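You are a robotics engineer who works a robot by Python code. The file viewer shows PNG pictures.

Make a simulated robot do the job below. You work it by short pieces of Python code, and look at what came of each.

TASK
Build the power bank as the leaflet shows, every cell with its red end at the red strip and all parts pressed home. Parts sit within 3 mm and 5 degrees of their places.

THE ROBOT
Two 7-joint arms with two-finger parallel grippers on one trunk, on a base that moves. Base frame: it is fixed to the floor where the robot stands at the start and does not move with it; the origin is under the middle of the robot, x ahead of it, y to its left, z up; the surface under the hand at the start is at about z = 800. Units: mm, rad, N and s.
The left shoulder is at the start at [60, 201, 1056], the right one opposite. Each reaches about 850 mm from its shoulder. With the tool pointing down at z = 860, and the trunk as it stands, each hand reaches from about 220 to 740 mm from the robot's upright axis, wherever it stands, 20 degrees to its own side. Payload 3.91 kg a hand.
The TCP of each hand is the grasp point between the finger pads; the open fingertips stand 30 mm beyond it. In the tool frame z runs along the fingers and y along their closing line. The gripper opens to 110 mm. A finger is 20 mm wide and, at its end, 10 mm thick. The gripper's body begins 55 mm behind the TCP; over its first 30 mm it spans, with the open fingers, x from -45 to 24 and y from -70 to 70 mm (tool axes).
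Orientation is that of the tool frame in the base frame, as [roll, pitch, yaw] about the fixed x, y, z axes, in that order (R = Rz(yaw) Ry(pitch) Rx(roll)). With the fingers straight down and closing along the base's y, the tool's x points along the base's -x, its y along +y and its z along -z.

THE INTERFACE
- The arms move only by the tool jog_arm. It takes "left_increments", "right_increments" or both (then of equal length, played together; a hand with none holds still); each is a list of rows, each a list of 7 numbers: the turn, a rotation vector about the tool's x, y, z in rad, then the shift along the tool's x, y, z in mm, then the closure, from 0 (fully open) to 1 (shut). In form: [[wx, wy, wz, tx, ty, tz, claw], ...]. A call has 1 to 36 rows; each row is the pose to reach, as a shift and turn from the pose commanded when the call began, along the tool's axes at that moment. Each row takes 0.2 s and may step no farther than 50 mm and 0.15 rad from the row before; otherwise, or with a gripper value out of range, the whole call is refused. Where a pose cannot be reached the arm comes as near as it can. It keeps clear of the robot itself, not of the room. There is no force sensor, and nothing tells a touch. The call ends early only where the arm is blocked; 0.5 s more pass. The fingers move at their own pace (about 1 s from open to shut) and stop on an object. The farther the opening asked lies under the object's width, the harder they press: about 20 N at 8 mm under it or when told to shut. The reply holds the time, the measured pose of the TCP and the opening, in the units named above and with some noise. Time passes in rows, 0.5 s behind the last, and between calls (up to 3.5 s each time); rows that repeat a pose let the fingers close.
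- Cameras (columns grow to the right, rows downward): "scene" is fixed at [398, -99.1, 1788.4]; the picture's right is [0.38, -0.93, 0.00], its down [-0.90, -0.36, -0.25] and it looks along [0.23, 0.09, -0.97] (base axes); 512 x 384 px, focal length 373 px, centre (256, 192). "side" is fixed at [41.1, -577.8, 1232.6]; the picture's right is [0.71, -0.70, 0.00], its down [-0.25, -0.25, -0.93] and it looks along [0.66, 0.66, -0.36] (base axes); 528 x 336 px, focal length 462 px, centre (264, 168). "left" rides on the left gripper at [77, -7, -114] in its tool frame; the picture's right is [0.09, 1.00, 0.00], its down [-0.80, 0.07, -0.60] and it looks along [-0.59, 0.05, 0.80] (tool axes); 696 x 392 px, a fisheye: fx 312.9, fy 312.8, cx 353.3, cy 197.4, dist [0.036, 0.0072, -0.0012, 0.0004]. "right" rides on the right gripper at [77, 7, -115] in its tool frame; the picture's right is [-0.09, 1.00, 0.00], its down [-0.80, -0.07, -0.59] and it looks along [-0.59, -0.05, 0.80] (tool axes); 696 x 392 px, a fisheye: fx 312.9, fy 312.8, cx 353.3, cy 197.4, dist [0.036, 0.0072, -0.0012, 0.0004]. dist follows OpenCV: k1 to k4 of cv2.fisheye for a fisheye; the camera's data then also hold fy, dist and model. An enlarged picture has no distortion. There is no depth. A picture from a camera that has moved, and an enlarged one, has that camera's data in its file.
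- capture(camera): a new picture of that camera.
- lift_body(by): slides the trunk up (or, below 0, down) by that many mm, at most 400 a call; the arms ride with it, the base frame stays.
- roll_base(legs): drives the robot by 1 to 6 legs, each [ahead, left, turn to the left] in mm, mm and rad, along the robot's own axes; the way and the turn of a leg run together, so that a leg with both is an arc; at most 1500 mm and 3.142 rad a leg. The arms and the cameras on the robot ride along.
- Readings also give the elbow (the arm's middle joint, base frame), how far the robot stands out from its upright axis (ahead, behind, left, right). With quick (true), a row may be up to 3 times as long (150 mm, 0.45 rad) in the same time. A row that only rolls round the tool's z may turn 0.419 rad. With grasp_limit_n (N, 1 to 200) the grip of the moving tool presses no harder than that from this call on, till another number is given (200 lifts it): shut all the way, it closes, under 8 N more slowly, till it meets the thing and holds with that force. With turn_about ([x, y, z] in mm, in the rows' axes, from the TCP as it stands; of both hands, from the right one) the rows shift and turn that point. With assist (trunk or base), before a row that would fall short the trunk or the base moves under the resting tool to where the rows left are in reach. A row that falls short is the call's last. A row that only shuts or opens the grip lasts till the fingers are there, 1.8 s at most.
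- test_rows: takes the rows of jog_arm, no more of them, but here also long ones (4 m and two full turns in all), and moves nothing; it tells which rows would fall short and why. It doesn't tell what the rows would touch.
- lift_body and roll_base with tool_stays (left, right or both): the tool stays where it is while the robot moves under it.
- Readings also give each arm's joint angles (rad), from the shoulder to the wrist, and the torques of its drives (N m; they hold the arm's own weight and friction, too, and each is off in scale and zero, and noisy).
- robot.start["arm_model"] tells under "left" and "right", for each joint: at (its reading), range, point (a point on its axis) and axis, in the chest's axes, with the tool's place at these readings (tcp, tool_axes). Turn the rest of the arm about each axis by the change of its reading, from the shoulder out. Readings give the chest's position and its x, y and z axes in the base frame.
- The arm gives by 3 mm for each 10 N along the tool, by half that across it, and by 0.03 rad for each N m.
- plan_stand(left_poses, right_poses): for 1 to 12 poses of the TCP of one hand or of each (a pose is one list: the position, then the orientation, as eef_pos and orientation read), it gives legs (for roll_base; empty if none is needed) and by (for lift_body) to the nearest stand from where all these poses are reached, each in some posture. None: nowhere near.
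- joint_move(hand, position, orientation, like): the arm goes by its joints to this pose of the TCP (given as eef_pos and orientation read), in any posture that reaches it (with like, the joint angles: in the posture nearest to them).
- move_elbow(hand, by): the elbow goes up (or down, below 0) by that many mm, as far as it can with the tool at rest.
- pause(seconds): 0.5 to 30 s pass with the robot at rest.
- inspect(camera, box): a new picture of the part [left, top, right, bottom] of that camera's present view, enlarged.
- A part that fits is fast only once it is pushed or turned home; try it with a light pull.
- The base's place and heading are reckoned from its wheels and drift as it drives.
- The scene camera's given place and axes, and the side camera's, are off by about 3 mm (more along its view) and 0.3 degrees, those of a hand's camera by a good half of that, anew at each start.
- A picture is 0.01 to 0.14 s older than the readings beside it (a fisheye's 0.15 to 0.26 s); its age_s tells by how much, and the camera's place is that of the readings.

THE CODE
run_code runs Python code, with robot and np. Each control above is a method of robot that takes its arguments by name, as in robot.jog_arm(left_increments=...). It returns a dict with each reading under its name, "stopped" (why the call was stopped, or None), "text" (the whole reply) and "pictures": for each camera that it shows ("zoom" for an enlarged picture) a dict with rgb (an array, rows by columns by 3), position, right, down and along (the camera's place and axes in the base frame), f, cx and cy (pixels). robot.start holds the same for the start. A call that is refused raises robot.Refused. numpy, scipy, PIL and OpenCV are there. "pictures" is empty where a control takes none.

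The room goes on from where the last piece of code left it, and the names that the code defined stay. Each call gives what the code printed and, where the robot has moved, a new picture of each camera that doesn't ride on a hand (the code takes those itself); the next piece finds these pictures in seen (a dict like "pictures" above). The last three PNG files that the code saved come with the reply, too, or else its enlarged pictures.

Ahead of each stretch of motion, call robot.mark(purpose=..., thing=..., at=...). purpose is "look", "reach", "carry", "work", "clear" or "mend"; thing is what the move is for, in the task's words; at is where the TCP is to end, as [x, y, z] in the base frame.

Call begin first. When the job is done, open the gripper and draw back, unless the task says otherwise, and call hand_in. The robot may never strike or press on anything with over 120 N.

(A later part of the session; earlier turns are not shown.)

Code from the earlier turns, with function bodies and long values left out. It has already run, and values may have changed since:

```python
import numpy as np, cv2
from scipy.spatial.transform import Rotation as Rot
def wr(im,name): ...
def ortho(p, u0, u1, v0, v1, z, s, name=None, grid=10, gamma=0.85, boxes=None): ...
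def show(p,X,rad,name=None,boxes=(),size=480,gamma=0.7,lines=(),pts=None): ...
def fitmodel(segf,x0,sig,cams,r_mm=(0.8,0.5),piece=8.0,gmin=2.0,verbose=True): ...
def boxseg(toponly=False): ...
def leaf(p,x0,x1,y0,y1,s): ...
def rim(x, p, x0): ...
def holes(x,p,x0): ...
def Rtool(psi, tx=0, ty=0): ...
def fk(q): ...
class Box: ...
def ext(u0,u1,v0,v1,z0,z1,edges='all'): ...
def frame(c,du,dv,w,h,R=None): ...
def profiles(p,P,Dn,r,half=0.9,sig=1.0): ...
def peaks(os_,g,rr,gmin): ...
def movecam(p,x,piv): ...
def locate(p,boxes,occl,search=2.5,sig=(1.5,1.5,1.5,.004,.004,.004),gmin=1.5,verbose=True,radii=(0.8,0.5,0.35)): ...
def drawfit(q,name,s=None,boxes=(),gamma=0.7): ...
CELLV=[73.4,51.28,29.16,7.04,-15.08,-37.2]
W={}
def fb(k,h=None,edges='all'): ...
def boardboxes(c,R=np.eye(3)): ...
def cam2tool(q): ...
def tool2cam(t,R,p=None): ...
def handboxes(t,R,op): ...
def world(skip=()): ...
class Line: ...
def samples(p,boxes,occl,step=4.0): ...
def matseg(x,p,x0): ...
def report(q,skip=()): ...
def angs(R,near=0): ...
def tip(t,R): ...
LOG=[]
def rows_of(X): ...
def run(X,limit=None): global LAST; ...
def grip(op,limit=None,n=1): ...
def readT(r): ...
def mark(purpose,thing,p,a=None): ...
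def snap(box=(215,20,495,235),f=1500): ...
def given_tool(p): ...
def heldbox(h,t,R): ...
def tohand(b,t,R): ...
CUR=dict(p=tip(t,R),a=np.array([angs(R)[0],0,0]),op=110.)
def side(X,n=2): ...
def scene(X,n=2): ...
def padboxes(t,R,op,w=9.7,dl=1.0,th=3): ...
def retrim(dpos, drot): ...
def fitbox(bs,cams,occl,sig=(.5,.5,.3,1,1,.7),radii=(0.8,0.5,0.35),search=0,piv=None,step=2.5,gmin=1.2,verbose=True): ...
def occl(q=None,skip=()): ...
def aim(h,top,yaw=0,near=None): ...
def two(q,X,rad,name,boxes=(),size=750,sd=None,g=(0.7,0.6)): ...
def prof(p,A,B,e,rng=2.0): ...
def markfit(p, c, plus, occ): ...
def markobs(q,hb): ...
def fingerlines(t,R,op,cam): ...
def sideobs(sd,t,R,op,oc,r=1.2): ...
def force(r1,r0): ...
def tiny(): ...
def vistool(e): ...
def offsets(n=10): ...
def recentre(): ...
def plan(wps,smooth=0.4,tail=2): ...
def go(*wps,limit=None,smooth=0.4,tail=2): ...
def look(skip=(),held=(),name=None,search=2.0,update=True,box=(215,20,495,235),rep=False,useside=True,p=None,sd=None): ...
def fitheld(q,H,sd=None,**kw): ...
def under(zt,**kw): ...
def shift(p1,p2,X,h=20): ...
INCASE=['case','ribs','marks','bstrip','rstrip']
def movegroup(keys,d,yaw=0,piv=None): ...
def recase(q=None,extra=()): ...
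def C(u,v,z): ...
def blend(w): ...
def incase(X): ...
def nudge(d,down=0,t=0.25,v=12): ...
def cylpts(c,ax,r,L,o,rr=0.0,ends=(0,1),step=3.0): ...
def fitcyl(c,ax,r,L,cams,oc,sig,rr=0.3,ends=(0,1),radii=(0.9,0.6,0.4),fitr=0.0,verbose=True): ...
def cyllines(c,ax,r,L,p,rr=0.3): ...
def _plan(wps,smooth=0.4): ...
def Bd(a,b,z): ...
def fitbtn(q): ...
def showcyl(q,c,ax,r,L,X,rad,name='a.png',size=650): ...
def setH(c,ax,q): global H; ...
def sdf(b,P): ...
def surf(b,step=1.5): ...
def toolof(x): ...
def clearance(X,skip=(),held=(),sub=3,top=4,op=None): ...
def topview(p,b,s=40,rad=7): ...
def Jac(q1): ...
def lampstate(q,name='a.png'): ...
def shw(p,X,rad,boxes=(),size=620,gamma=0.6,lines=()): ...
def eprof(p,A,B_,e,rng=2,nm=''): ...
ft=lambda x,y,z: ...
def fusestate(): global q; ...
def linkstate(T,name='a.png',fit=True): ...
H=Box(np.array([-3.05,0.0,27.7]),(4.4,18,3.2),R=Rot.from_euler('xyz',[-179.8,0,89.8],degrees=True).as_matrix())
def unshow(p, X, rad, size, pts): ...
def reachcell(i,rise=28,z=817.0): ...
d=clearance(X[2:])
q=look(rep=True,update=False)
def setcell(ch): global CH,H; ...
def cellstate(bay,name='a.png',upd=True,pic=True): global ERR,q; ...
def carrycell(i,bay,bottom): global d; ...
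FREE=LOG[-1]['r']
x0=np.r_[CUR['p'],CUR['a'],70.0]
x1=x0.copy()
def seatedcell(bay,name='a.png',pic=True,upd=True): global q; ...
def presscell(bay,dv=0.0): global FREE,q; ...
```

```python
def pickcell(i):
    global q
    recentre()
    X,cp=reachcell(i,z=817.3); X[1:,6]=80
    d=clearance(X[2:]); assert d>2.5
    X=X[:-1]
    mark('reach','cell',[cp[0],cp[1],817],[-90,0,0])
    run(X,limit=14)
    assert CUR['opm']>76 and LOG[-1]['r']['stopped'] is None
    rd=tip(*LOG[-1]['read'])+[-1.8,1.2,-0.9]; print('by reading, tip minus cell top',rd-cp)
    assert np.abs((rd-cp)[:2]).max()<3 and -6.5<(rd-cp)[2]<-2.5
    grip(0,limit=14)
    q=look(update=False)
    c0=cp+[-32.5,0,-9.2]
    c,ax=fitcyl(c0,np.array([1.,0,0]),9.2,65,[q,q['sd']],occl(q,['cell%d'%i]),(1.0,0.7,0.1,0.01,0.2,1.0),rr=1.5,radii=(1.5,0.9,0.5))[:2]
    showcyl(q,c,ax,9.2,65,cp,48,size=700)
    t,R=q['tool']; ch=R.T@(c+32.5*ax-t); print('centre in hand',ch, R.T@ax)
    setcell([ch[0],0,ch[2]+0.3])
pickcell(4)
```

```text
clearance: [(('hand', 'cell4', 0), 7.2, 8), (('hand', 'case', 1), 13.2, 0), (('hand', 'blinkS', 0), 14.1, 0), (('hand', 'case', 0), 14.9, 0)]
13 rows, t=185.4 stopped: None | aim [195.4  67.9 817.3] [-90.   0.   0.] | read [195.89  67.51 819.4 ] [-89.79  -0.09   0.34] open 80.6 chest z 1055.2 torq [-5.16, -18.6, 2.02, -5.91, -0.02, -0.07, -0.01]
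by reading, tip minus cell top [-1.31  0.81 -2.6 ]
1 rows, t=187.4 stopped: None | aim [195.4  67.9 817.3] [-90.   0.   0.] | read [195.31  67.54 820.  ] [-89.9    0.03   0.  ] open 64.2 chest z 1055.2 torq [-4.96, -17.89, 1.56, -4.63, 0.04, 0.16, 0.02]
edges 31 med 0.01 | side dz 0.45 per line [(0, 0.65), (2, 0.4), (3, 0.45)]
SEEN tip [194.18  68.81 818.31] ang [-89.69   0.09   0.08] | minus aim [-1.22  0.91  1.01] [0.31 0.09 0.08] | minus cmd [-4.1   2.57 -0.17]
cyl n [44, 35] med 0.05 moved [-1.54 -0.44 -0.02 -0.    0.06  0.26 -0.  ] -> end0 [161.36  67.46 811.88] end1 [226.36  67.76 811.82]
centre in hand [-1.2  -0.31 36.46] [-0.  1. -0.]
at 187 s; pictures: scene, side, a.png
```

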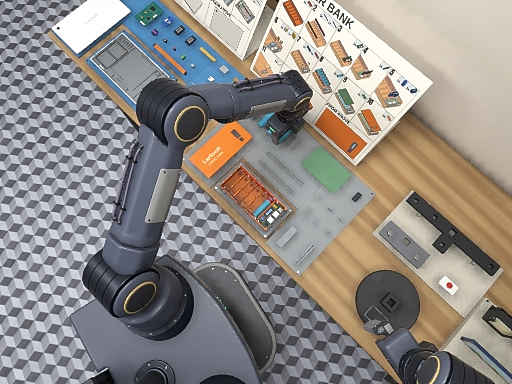

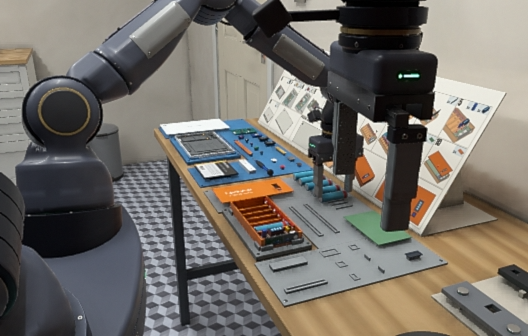

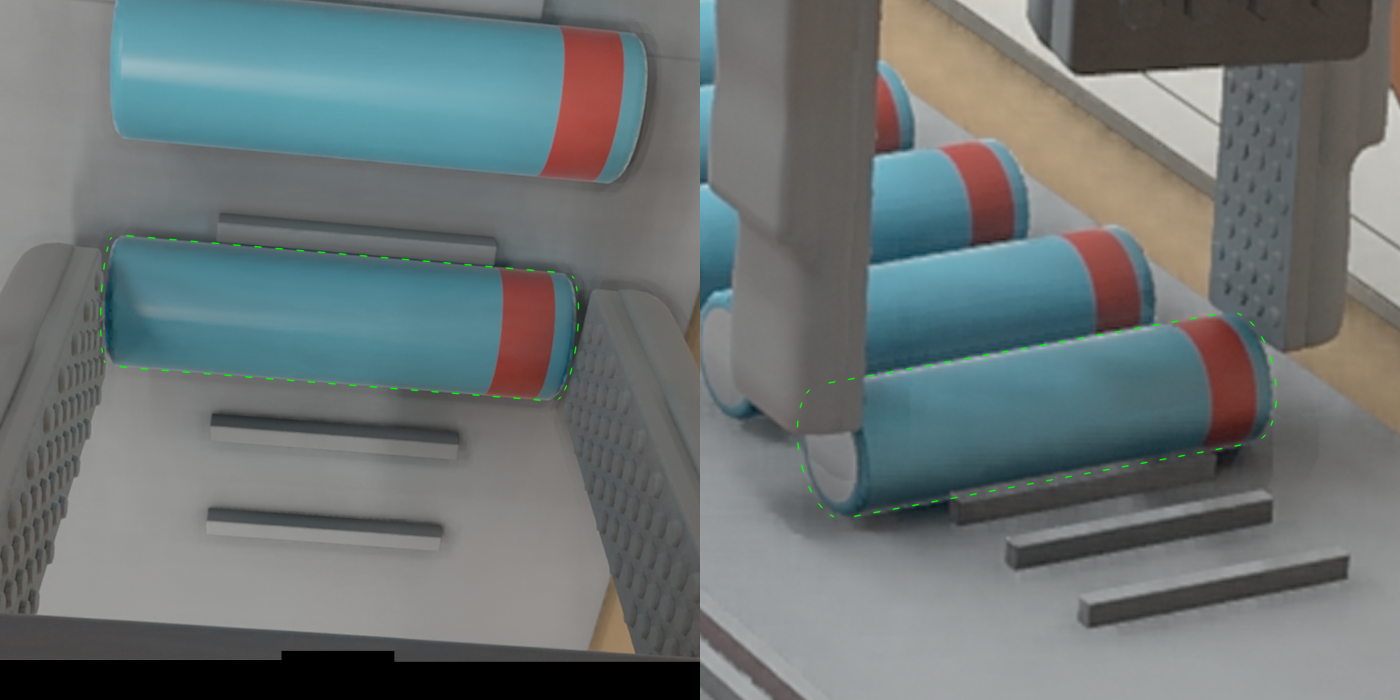

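```python
recase()
X,tp,a=carrycell(4,4,828.0); assert d>1.2
mark('carry','cell',[tp[0],tp[1],833.8],a)
run(X)
cellstate(4)
```

```text
case at [ 0.41 -0.4 ] yaw 0.01 moved [ 0.02 -0.56]
clearance: [(('held', 'rstrip', 0), 2.3, 8), (('held', 'bstrip', 0), 2.4, 8), (('held', 'case', 0), 3.7, 7), (('held', 'cellS5', 0), 3.7, 8)]
13 [  0.41 -14.28 843.96]
13 rows, t=190.5 stopped: None | aim [  0.41 -14.28 843.96] [-89.99   0.     0.  ] | read [  1.85 -16.31 845.1 ] [-89.9    0.15   0.11] open 6.9 chest z 1054.3 torq [-3.39, -11.06, 1.72, -3.8, 0.05, 0.09, -0.01]
edges 228 med 0.06
SEEN tip [ -0.52 -15.07 843.9 ] ang [-89.79   0.15  -0.02] | minus aim [-0.94 -0.79 -0.05] [ 0.2   0.15 -0.02] | minus cmd [-3.82  1.26  0.52]
cell in hand [-1.44 -0.04 36.42] | centre minus seat [-0.99 -1.04 15.09] bottom 828.3 axis [-0.22 -0.34]
at 191 s; pictures: scene, side, a.png
```

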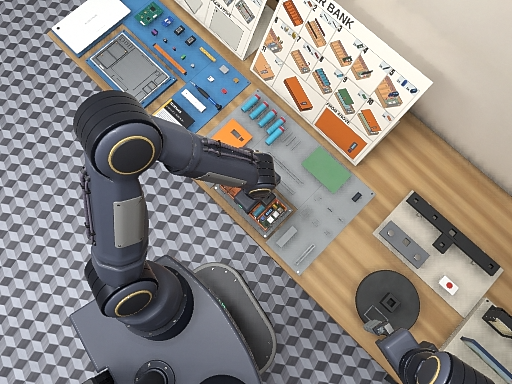

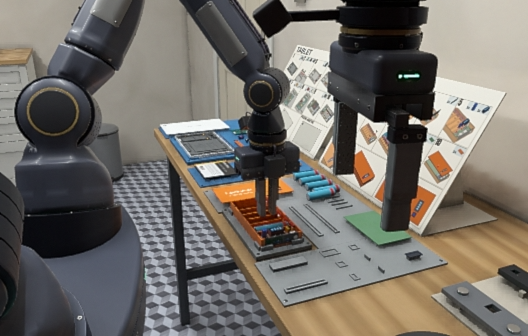

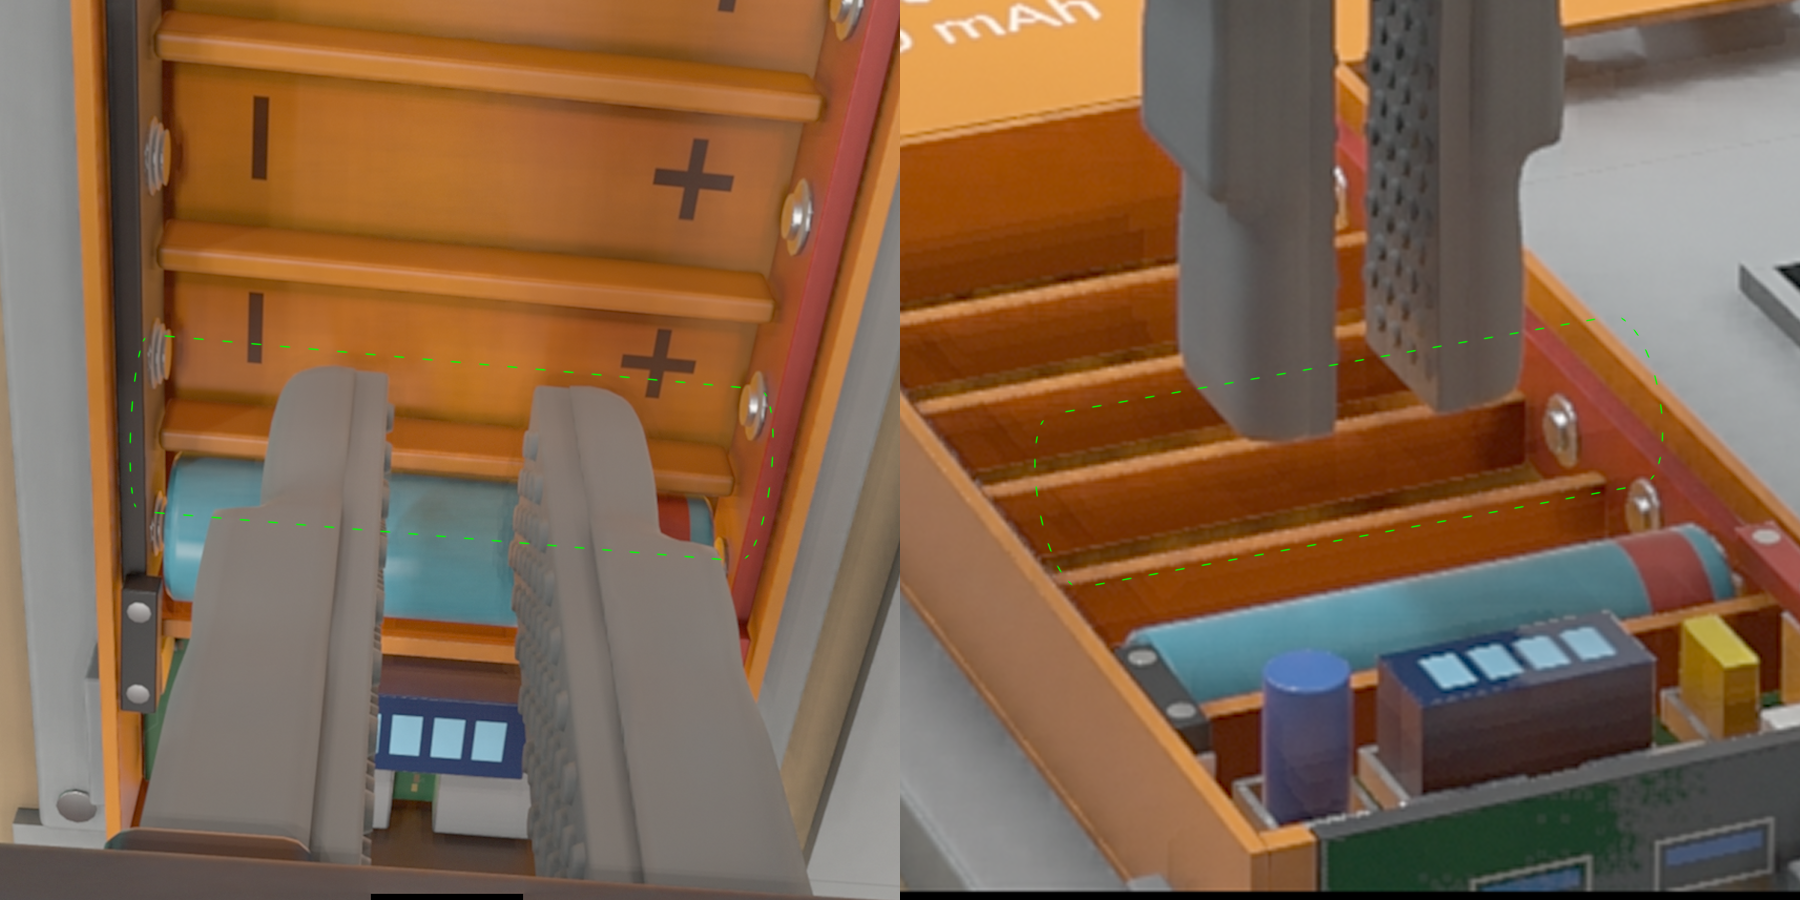

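```python
X0=np.array([195,75,812.])
sc=scene(X0,n=3); sd=side(X0,n=3)
a=ortho(sc,140,250,10,140,811.9,6,grid=10)
b=shw(sd,X0,60,[],size=780)
wr(a,'a.png'); wr(b,'b.png')
```

```text
at 191 s; pictures: a.png, b.png
```

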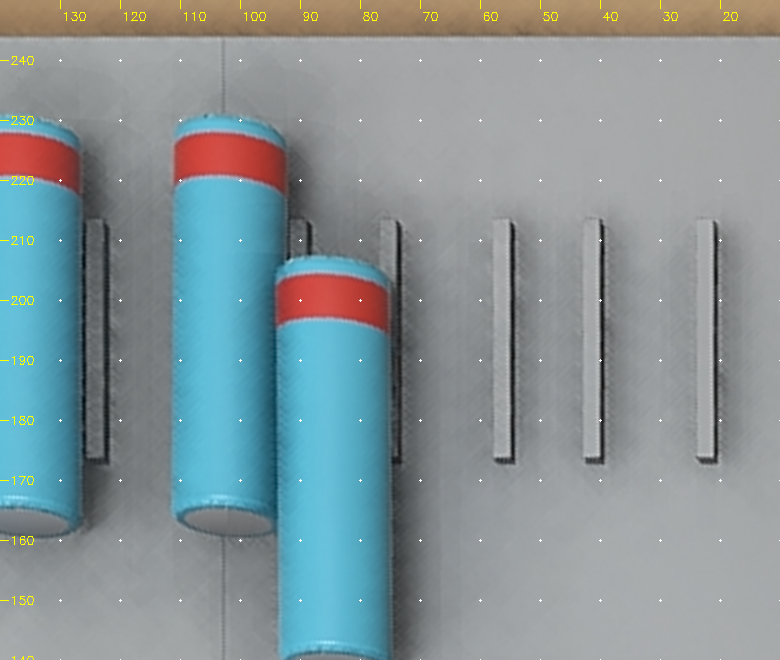

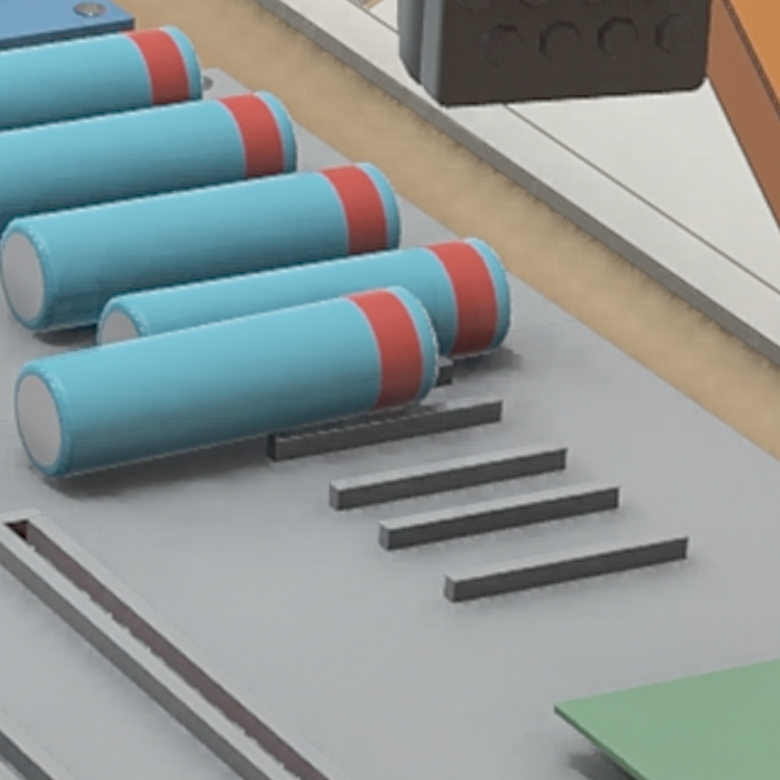

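```python
X0=np.array([175,82,812.]); sc=scene(X0,n=3); sd=side(X0,n=3)
c4,a4=fitcyl(np.array([139.5,82,812.2]),np.array([1.,0,0.02]),9.2,65,[sc,sd],[],(1.5,1.5,1.0,0.01,2,2),rr=1.5,radii=(2.0,1.2,0.7,0.5))[:2]
c3,a3=fitcyl(np.array([162.9,100.7,811.9]),np.array([1.,0,0.0]),9.2,65,[sc],[],(1.0,1.0,0.1,0.01,0.1,1),rr=1.5,radii=(1.2,0.7,0.5))[:2]
ims=[show(p_,X0,48,None,size=800,gamma=0.7,lines=cyllines(c4,a4,9.2,65,p_,1.5)) for p_ in (sc,sd)]
m=min(len(i) for i in ims); wr(np.hstack([i[:m] for i in ims]),'a.png')
print(c4+32.5*a4, np.degrees(a4[1:]))
```

```text
cyl n [41, 54] med 0.07 moved [-1.87 -0.65  1.71 -0.   -0.5   0.33  0.  ] -> end0 [137.63  81.35 813.91] end1 [202.62  81.73 815.78]
cyl n [47] med 0.07 moved [-0.21  1.05 -0.02  0.    0.05 -0.3  -0.  ] -> end0 [162.69 101.75 811.88] end1 [227.69 101.41 811.82]
[170.13  81.54 814.84] [0.33 1.65]
at 191 s; pictures: a.png
```

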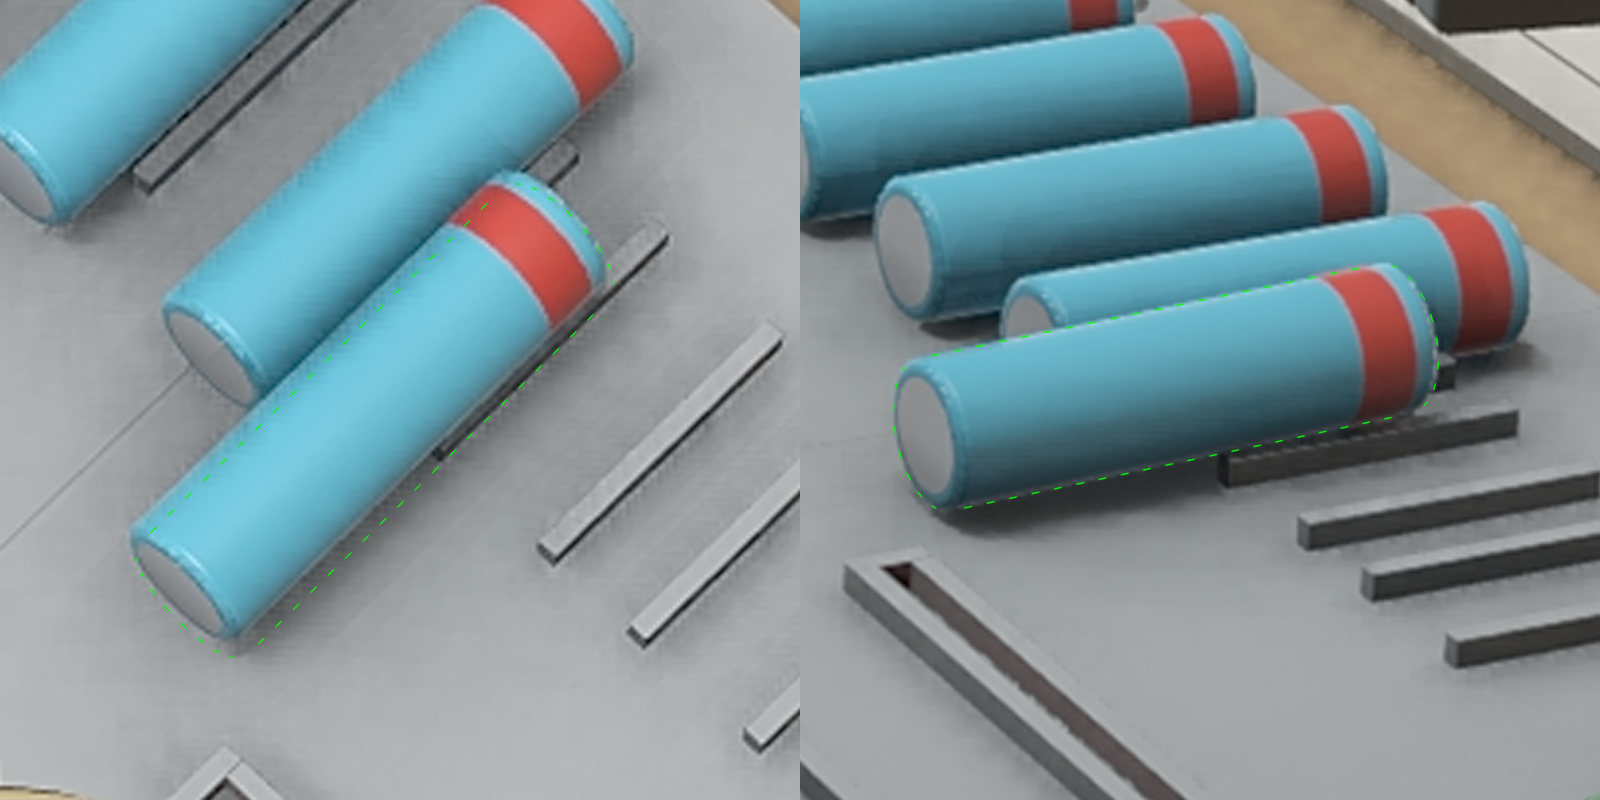

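```python
c4,a4=fitcyl(np.array([139.0,84.3,812.2]),np.array([1.,0,0.04]),9.2,65,[sc,sd],[],(1.5,1.5,1.0,0.01,2,2),rr=1.5,radii=(1.3,0.9,0.6,0.5))[:2]
ims=[show(p_,X0,48,None,size=800,gamma=0.7,lines=cyllines(c4,a4,9.2,65,p_,1.5)) for p_ in (sc,sd)]
m=min(len(i) for i in ims); wr(np.hstack([i[:m] for i in ims]),'a.png')
print(c4+32.5*a4, np.degrees(a4[1:]))
```

```text
cyl n [54, 54] med 0.05 moved [-0.24 -0.55  0.44  0.    0.35 -0.05  0.  ] -> end0 [138.76  83.75 812.64] end1 [203.77  83.7  814.84]
[171.27  83.73 813.74] [-0.05  1.94]
at 191 s; pictures: a.png
```

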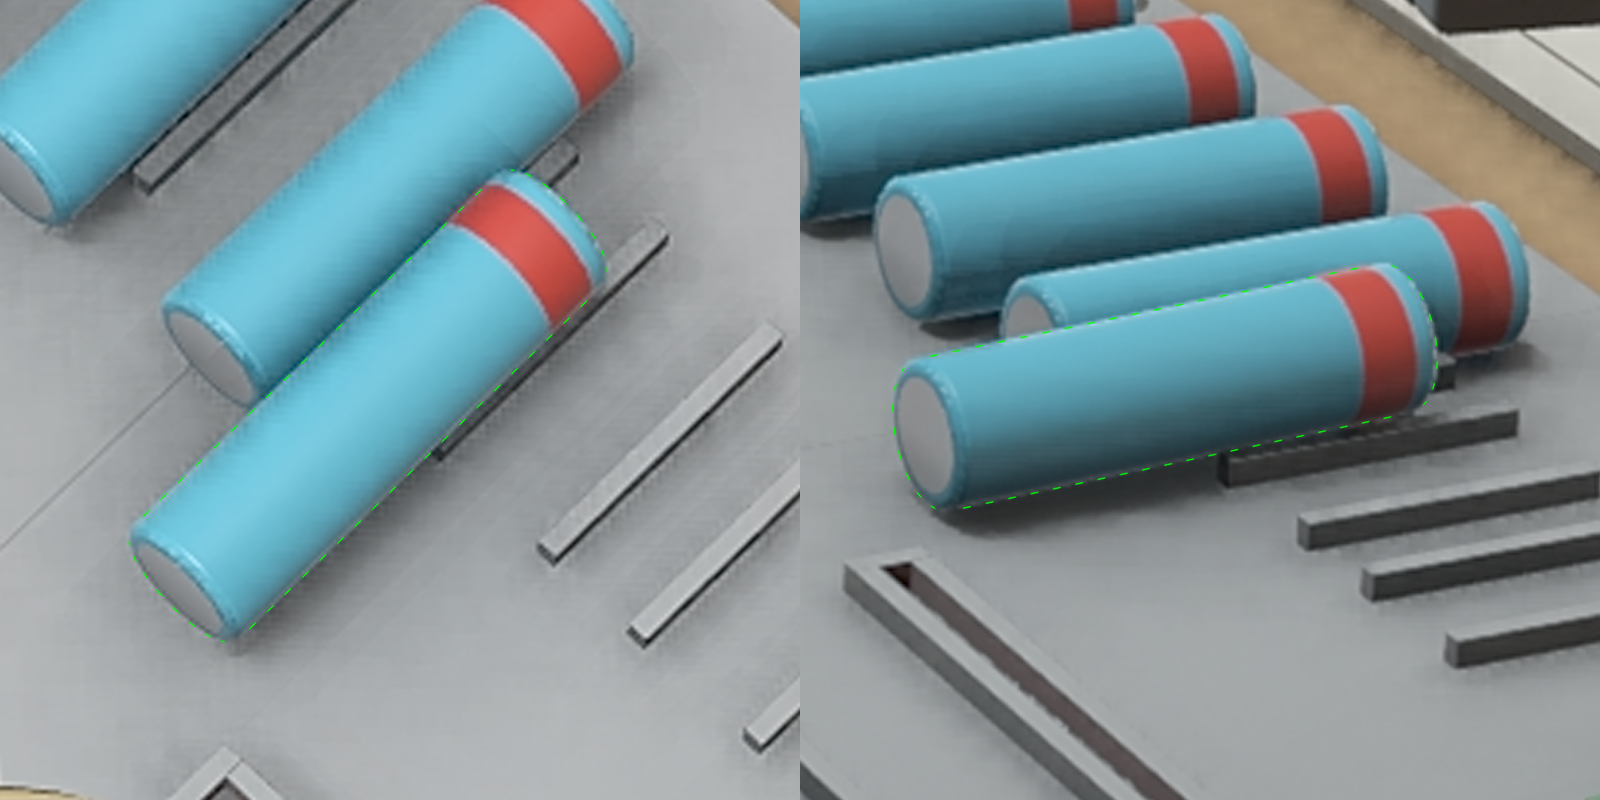

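```python
recentre()
ce4=np.array([171.3,83.7,813.6]); ax4=np.array([np.cos(np.radians(2.3)),0,np.sin(np.radians(2.3))])
Rg=Rot.from_rotvec([0,-np.radians(2.3),0]).as_matrix()@Rtool(-90); ag=angs(Rg,-90); print(ag,Rtool(*ag)[:,1])
W['cell3']=[Box(np.array([195.2,101.6,821.1]),(65,18.4,18.4),edges=None)]
W['cell4']=[Box(ce4+9.2*np.array([-ax4[2],0,ax4[0]]),(65,18.4,18.4),R=Rot.from_rotvec([0,-np.radians(2.3),0]).as_matrix(),edges=None)]
tp=ce4+np.array([0,-3.4,2.6])
X=plan([dict(p=CUR['p']+[12,7,8],op=80,v=120),dict(p=tp+[-14,-8,30],a=ag),dict(p=tp+[0,0,17],v=100),dict(p=tp,v=50)]); X[:,6]=80
print(X[:,:3]); d=clearance(X); assert d>1.5
mark('mend','cell',tp,ag)
run(X,limit=16)
q=look(update=False)
c,ax=fitcyl(ce4-32.5*ax4,ax4,9.2,65,[q,q['sd']],occl(q,['cell4']),(1.0,0.7,0.5,0.01,1.0,1.0),rr=1.5,radii=(1.5,0.9,0.5))[:2]
t,R=q['tool']; print('centre in hand',R.T@(c+32.5*ax-t), R.T@ax,'| reading says tip',tip(*LOG[-1]['read'])+[-1.8,1.2,-0.9])
showcyl(q,c,ax,9.2,65,ce4,52,size=850)
```

```text
[-90.   -2.3  -0. ] [1.   0.   0.04]
[[  5.23 -11.62 845.67]
 [ 24.25  -0.97 849.13]
 [ 54.69  15.85 849.63]
 [ 86.96  33.6  848.55]
 [119.24  51.36 847.47]
 [148.17  67.33 844.46]
 [165.93  77.24 836.46]
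 [171.06  80.17 825.94]
 [171.3   80.3  818.68]
 [171.3   80.3  816.2 ]
 [171.3   80.3  816.2 ]
 [171.3   80.3  816.2 ]]
clearance: [(('hand', 'cell3', 0), 2.1, 8), (('hand', 'cell4', 0), 7.3, 8), (('hand', 'stands', 1), 8.3, 9), (('hand', 'stands', 2), 8.3, 9)]
12 rows, t=193.1 stopped: None | aim [171.3  80.3 816.2] [-90.   -2.3  -0. ] | read [173.73  79.14 816.73] [-89.73  -2.5    0.29] open 80.4 chest z 1054.3 torq [-5.21, -18.4, 1.68, -5.02, 0.01, -0.06, -0.04]
edges 30 med 0.02 | side dz 0.70 per line [(0, 0.7), (1, 0.45), (2, 0.8), (3, 0.95)]
SEEN tip [170.61  81.52 815.69] ang [-89.74  -2.53   0.22] | minus aim [-0.69  1.22 -0.51] [ 0.26 -0.23  0.22] | minus cmd [-3.7   2.96 -1.84]
cyl n [41, 50] med 0.05 moved [ 0.07  0.44  0.61 -0.    0.79 -0.1  -0.  ] -> end0 [138.89  84.14 812.9 ] end1 [203.87  84.02 814.62]
centre in hand [ 2.55  0.7  31.98] [-0.01  1.    0.02] | reading says tip [171.93  80.34 815.83]
at 193 s; pictures: scene, side, a.png
```

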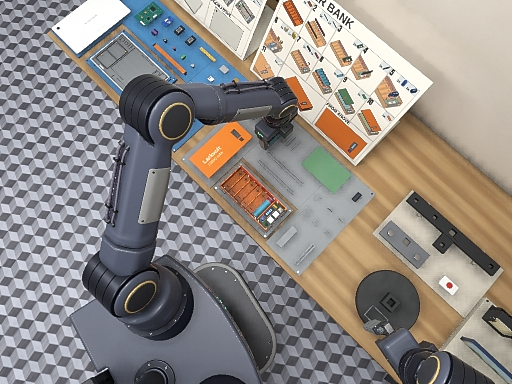

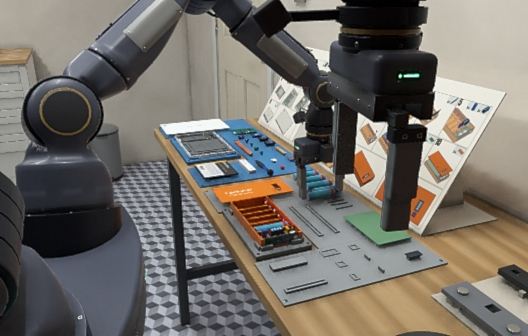

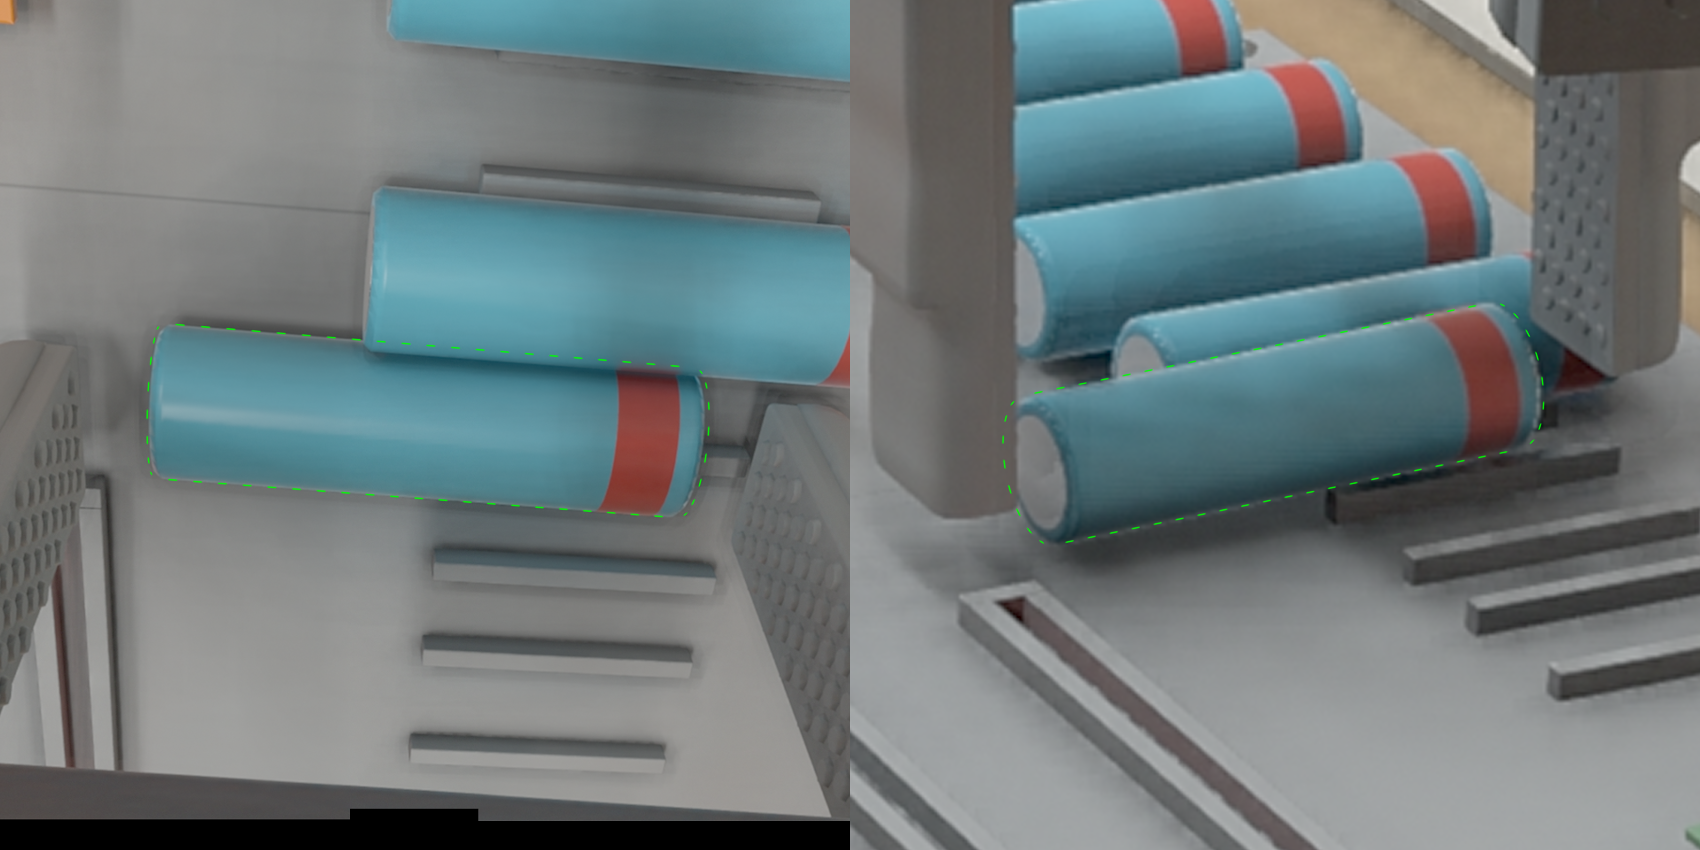

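```python
grip(0,limit=16)
q=look(update=False)
c,ax=fitcyl(c,ax,9.2,65,[q,q['sd']],occl(q,['cell4']),(1.0,0.7,0.5,0.01,1.0,1.0),rr=1.5,radii=(1.5,0.9,0.5))[:2]
t,R=q['tool']; ch=R.T@(c+32.5*ax-t); print('centre in hand',ch, np.degrees(R.T@ax))
setcell([ch[0],0,ch[2]+0.3])
showcyl(q,c,ax,9.2,65,ce4,52,size=850)
```

```text
1 rows, t=194.3 stopped: None | aim [171.3  80.3 816.2] [-90.   -2.3  -0. ] | read [171.87  79.05 817.92] [-89.79  -2.27   0.06] open 64.1 chest z 1054.3 torq [-4.19, -18.19, 1.28, -6.02, -0.24, 0.0, -0.04]
edges 32 med 0.02 | side dz 0.45 per line [(0, 0.45), (2, 0.4), (3, 0.45)]
SEEN tip [171.01  81.23 816.32] ang [-89.65  -2.35   0.19] | minus aim [-0.29  0.93  0.12] [ 0.35 -0.05  0.19] | minus cmd [-3.3   2.67 -1.22]
cyl n [29, 43] med 0.05 moved [-0.42  0.25  0.19  0.    0.    0.08 -0.  ] -> end0 [138.47  84.39 813.1 ] end1 [203.45  84.37 814.8 ]
centre in hand [ 3.14 -0.13 32.38] [-0.37 57.29  0.85]
at 194 s; pictures: scene, side, a.png
```

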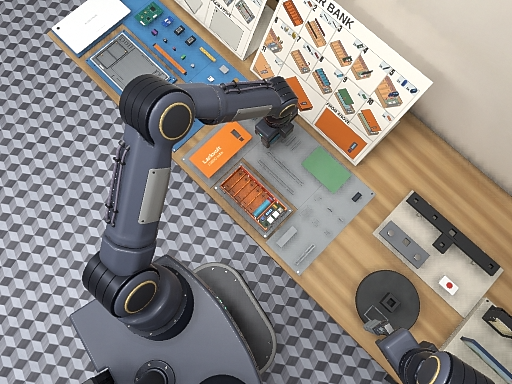

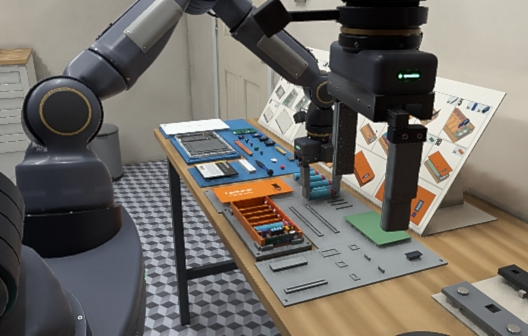

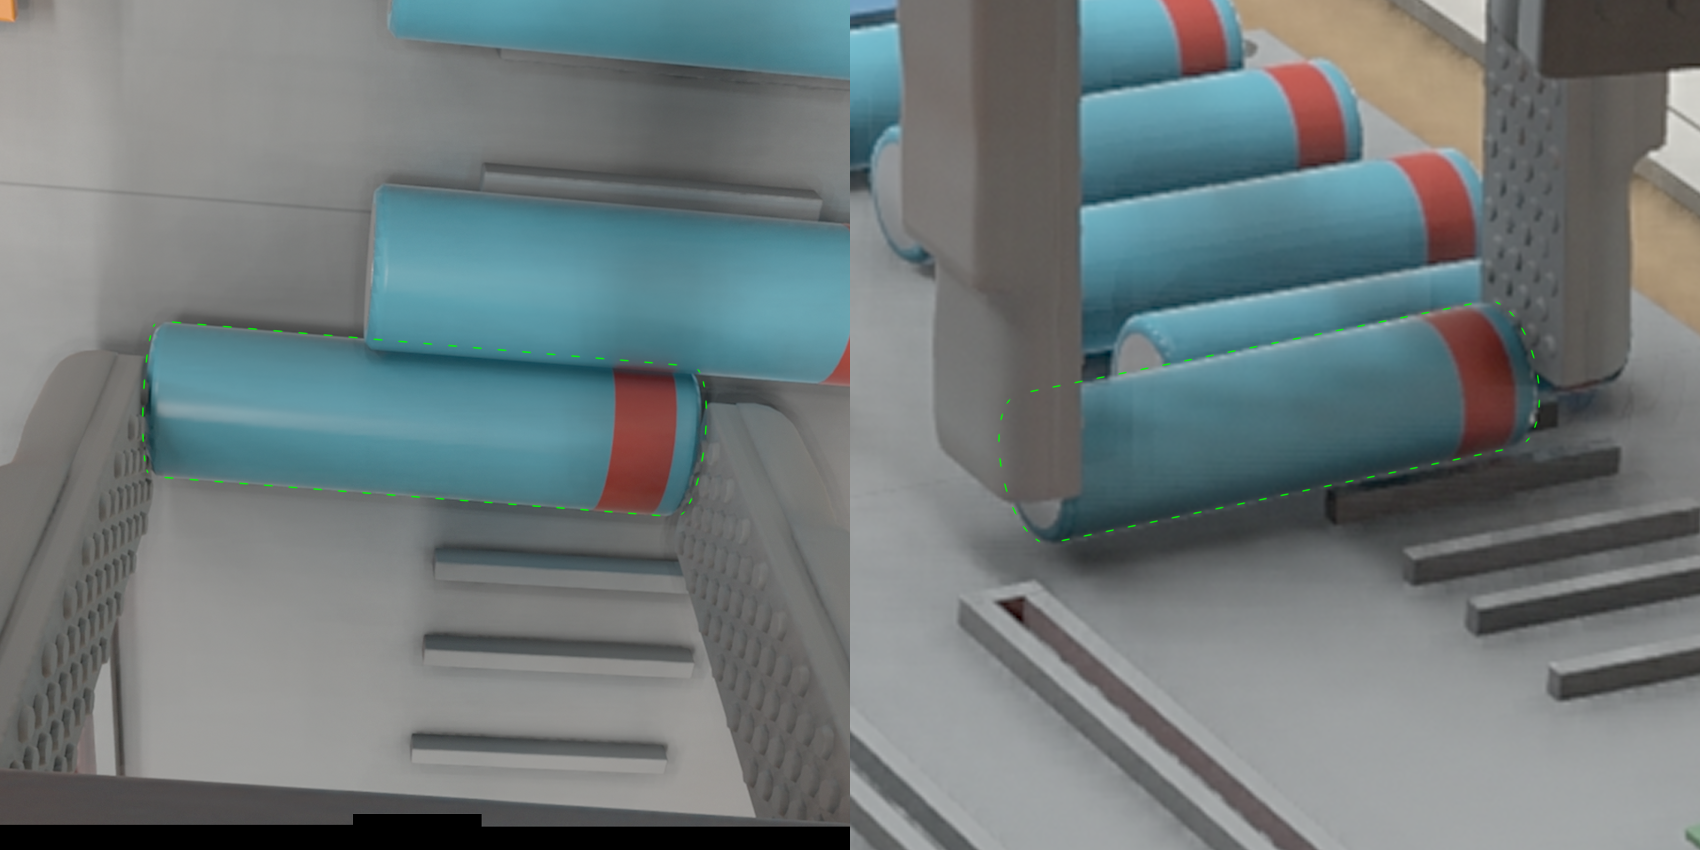

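```python
def carrycell(i,bay,bottom,bias=(0.95,0.0)):
    global d
    W.pop('cell%d'%i,None)
    T=C(0,CELLV[bay],0); recentre()
    yaw=np.degrees(np.arctan2(*W['case'][0].R[[1,0],0]))
    a=[-90+yaw,0,0]; R=Rtool(*a)
    tp=np.array([T[0]+bias[0],T[1]+bias[1],bottom+9.2])-R@CH+30*R[:,2]
    p0=CUR['p']; u=(tp-p0)[:2]; u/=np.linalg.norm(u)
    X=plan([dict(dz=26,v=70),dict(p=[p0[0]+u[0]*45,p0[1]+u[1]*45,858],a=a),dict(p=[tp[0]-u[0]*8,tp[1]-u[1]*8,859]),dict(p=[tp[0],tp[1],tp[2]+10],v=60),dict(p=tp,v=40)])
    d=clearance(X[2:],held=[H],op=65); print(len(X),tp)
    return X,tp,a
X,tp,a=carrycell(4,4,828.0); assert d>1.0
mark('carry','cell',[tp[0],tp[1],833.8],a)
run(X); assert CUR['opm']>62
cellstate(4)
```

```text
clearance: [(('held', 'rstrip', 0), 1.4, 9), (('held', 'bstrip', 0), 3.4, 9), (('held', 'cellS5', 0), 3.7, 8), (('held', 'case', 0), 4.3, 8)]
14 [  1.37 -18.62 839.88]
14 rows, t=197.2 stopped: None | aim [  1.37 -18.62 839.88] [-89.99   0.     0.  ] | read [  2.49 -22.01 840.  ] [-89.67  -0.21   0.23] open 64.1 chest z 1054.3 torq [-3.6, -11.78, 1.55, -3.6, 0.02, 0.11, 0.01]
edges 254 med 0.06 | side dz -0.25 per line [(0, 0.05), (2, -0.05), (3, -0.7)]
SEEN tip [  0.46 -19.49 840.52] ang [-89.69  -0.15   0.15] | minus aim [-0.91 -0.87  0.65] [ 0.3  -0.15  0.15] | minus cmd [-3.91  1.18  1.3 ]
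cell in hand [ 2.85 -0.08 32.99] | centre minus seat [-0.05 -1.16 15.14] bottom 828.3 axis [ 0.13 -0.32]
at 197 s; pictures: scene, side, a.png
```

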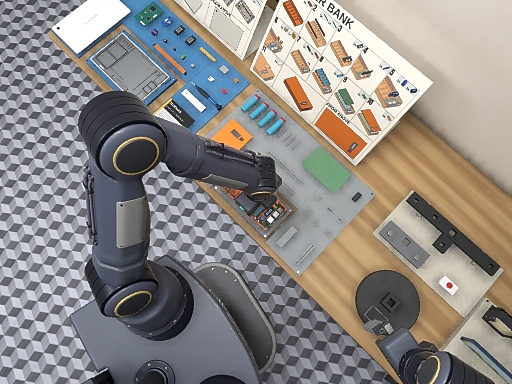

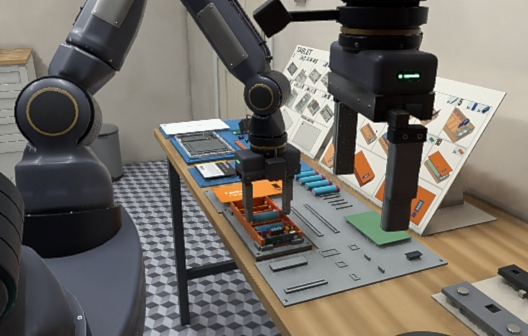

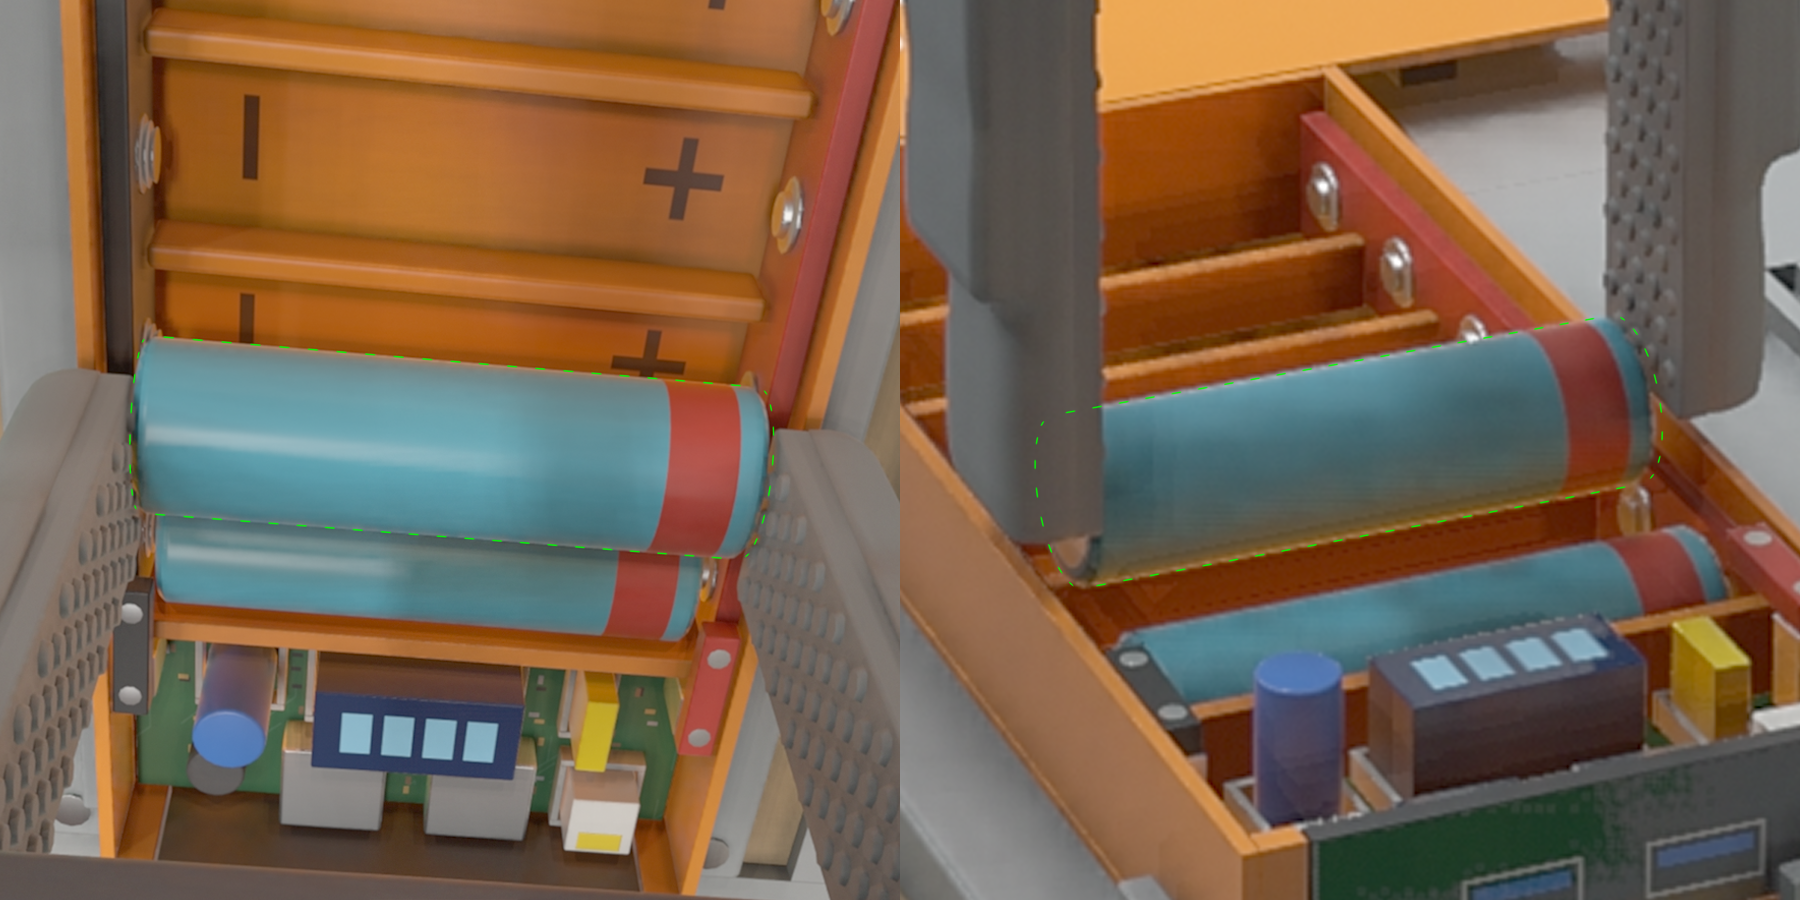

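```python
def lowercell(bay,d,z):
    global FREE
    FREE=LOG[-1]['r']
    go(dict(p=CUR['p']+[d[0],d[1],-1.0],t=0.2),dict(p=[CUR['p'][0]+d[0],CUR['p'][1]+d[1],z],v=18),smooth=0.2,tail=2)
    cellstate(bay); print(force(LOG[-1]['r'],FREE))
lowercell(4,[-0.2,0.8],834.6)
```

```text
6 rows, t=198.5 stopped: None | aim [  0.26 -18.69 834.6 ] [-89.69  -0.15   0.15] | read [  2.54 -19.98 834.5 ] [-89.67  -0.21   0.34] open 64.1 chest z 1054.3 torq [-3.69, -11.31, 1.35, -2.79, 0.13, 0.15, 0.04]
edges 217 med 0.06 | side dz -0.05 per line [(0, 0.25), (2, -0.05), (3, -0.1)]
SEEN tip [  1.07 -18.52 833.88] ang [-89.72  -0.04   0.21] | minus aim [ 0.81  0.17 -0.72] [-0.03  0.11  0.06] | minus cmd [-3.12  1.35  0.58]
cell in hand [ 2.98 -0.05 32.72] | centre minus seat [ 0.6  -0.05  8.77] bottom 822.0 axis [ 0.19 -0.27]
[1.21 0.41 0.68]
at 199 s; pictures: scene, side, a.png
```

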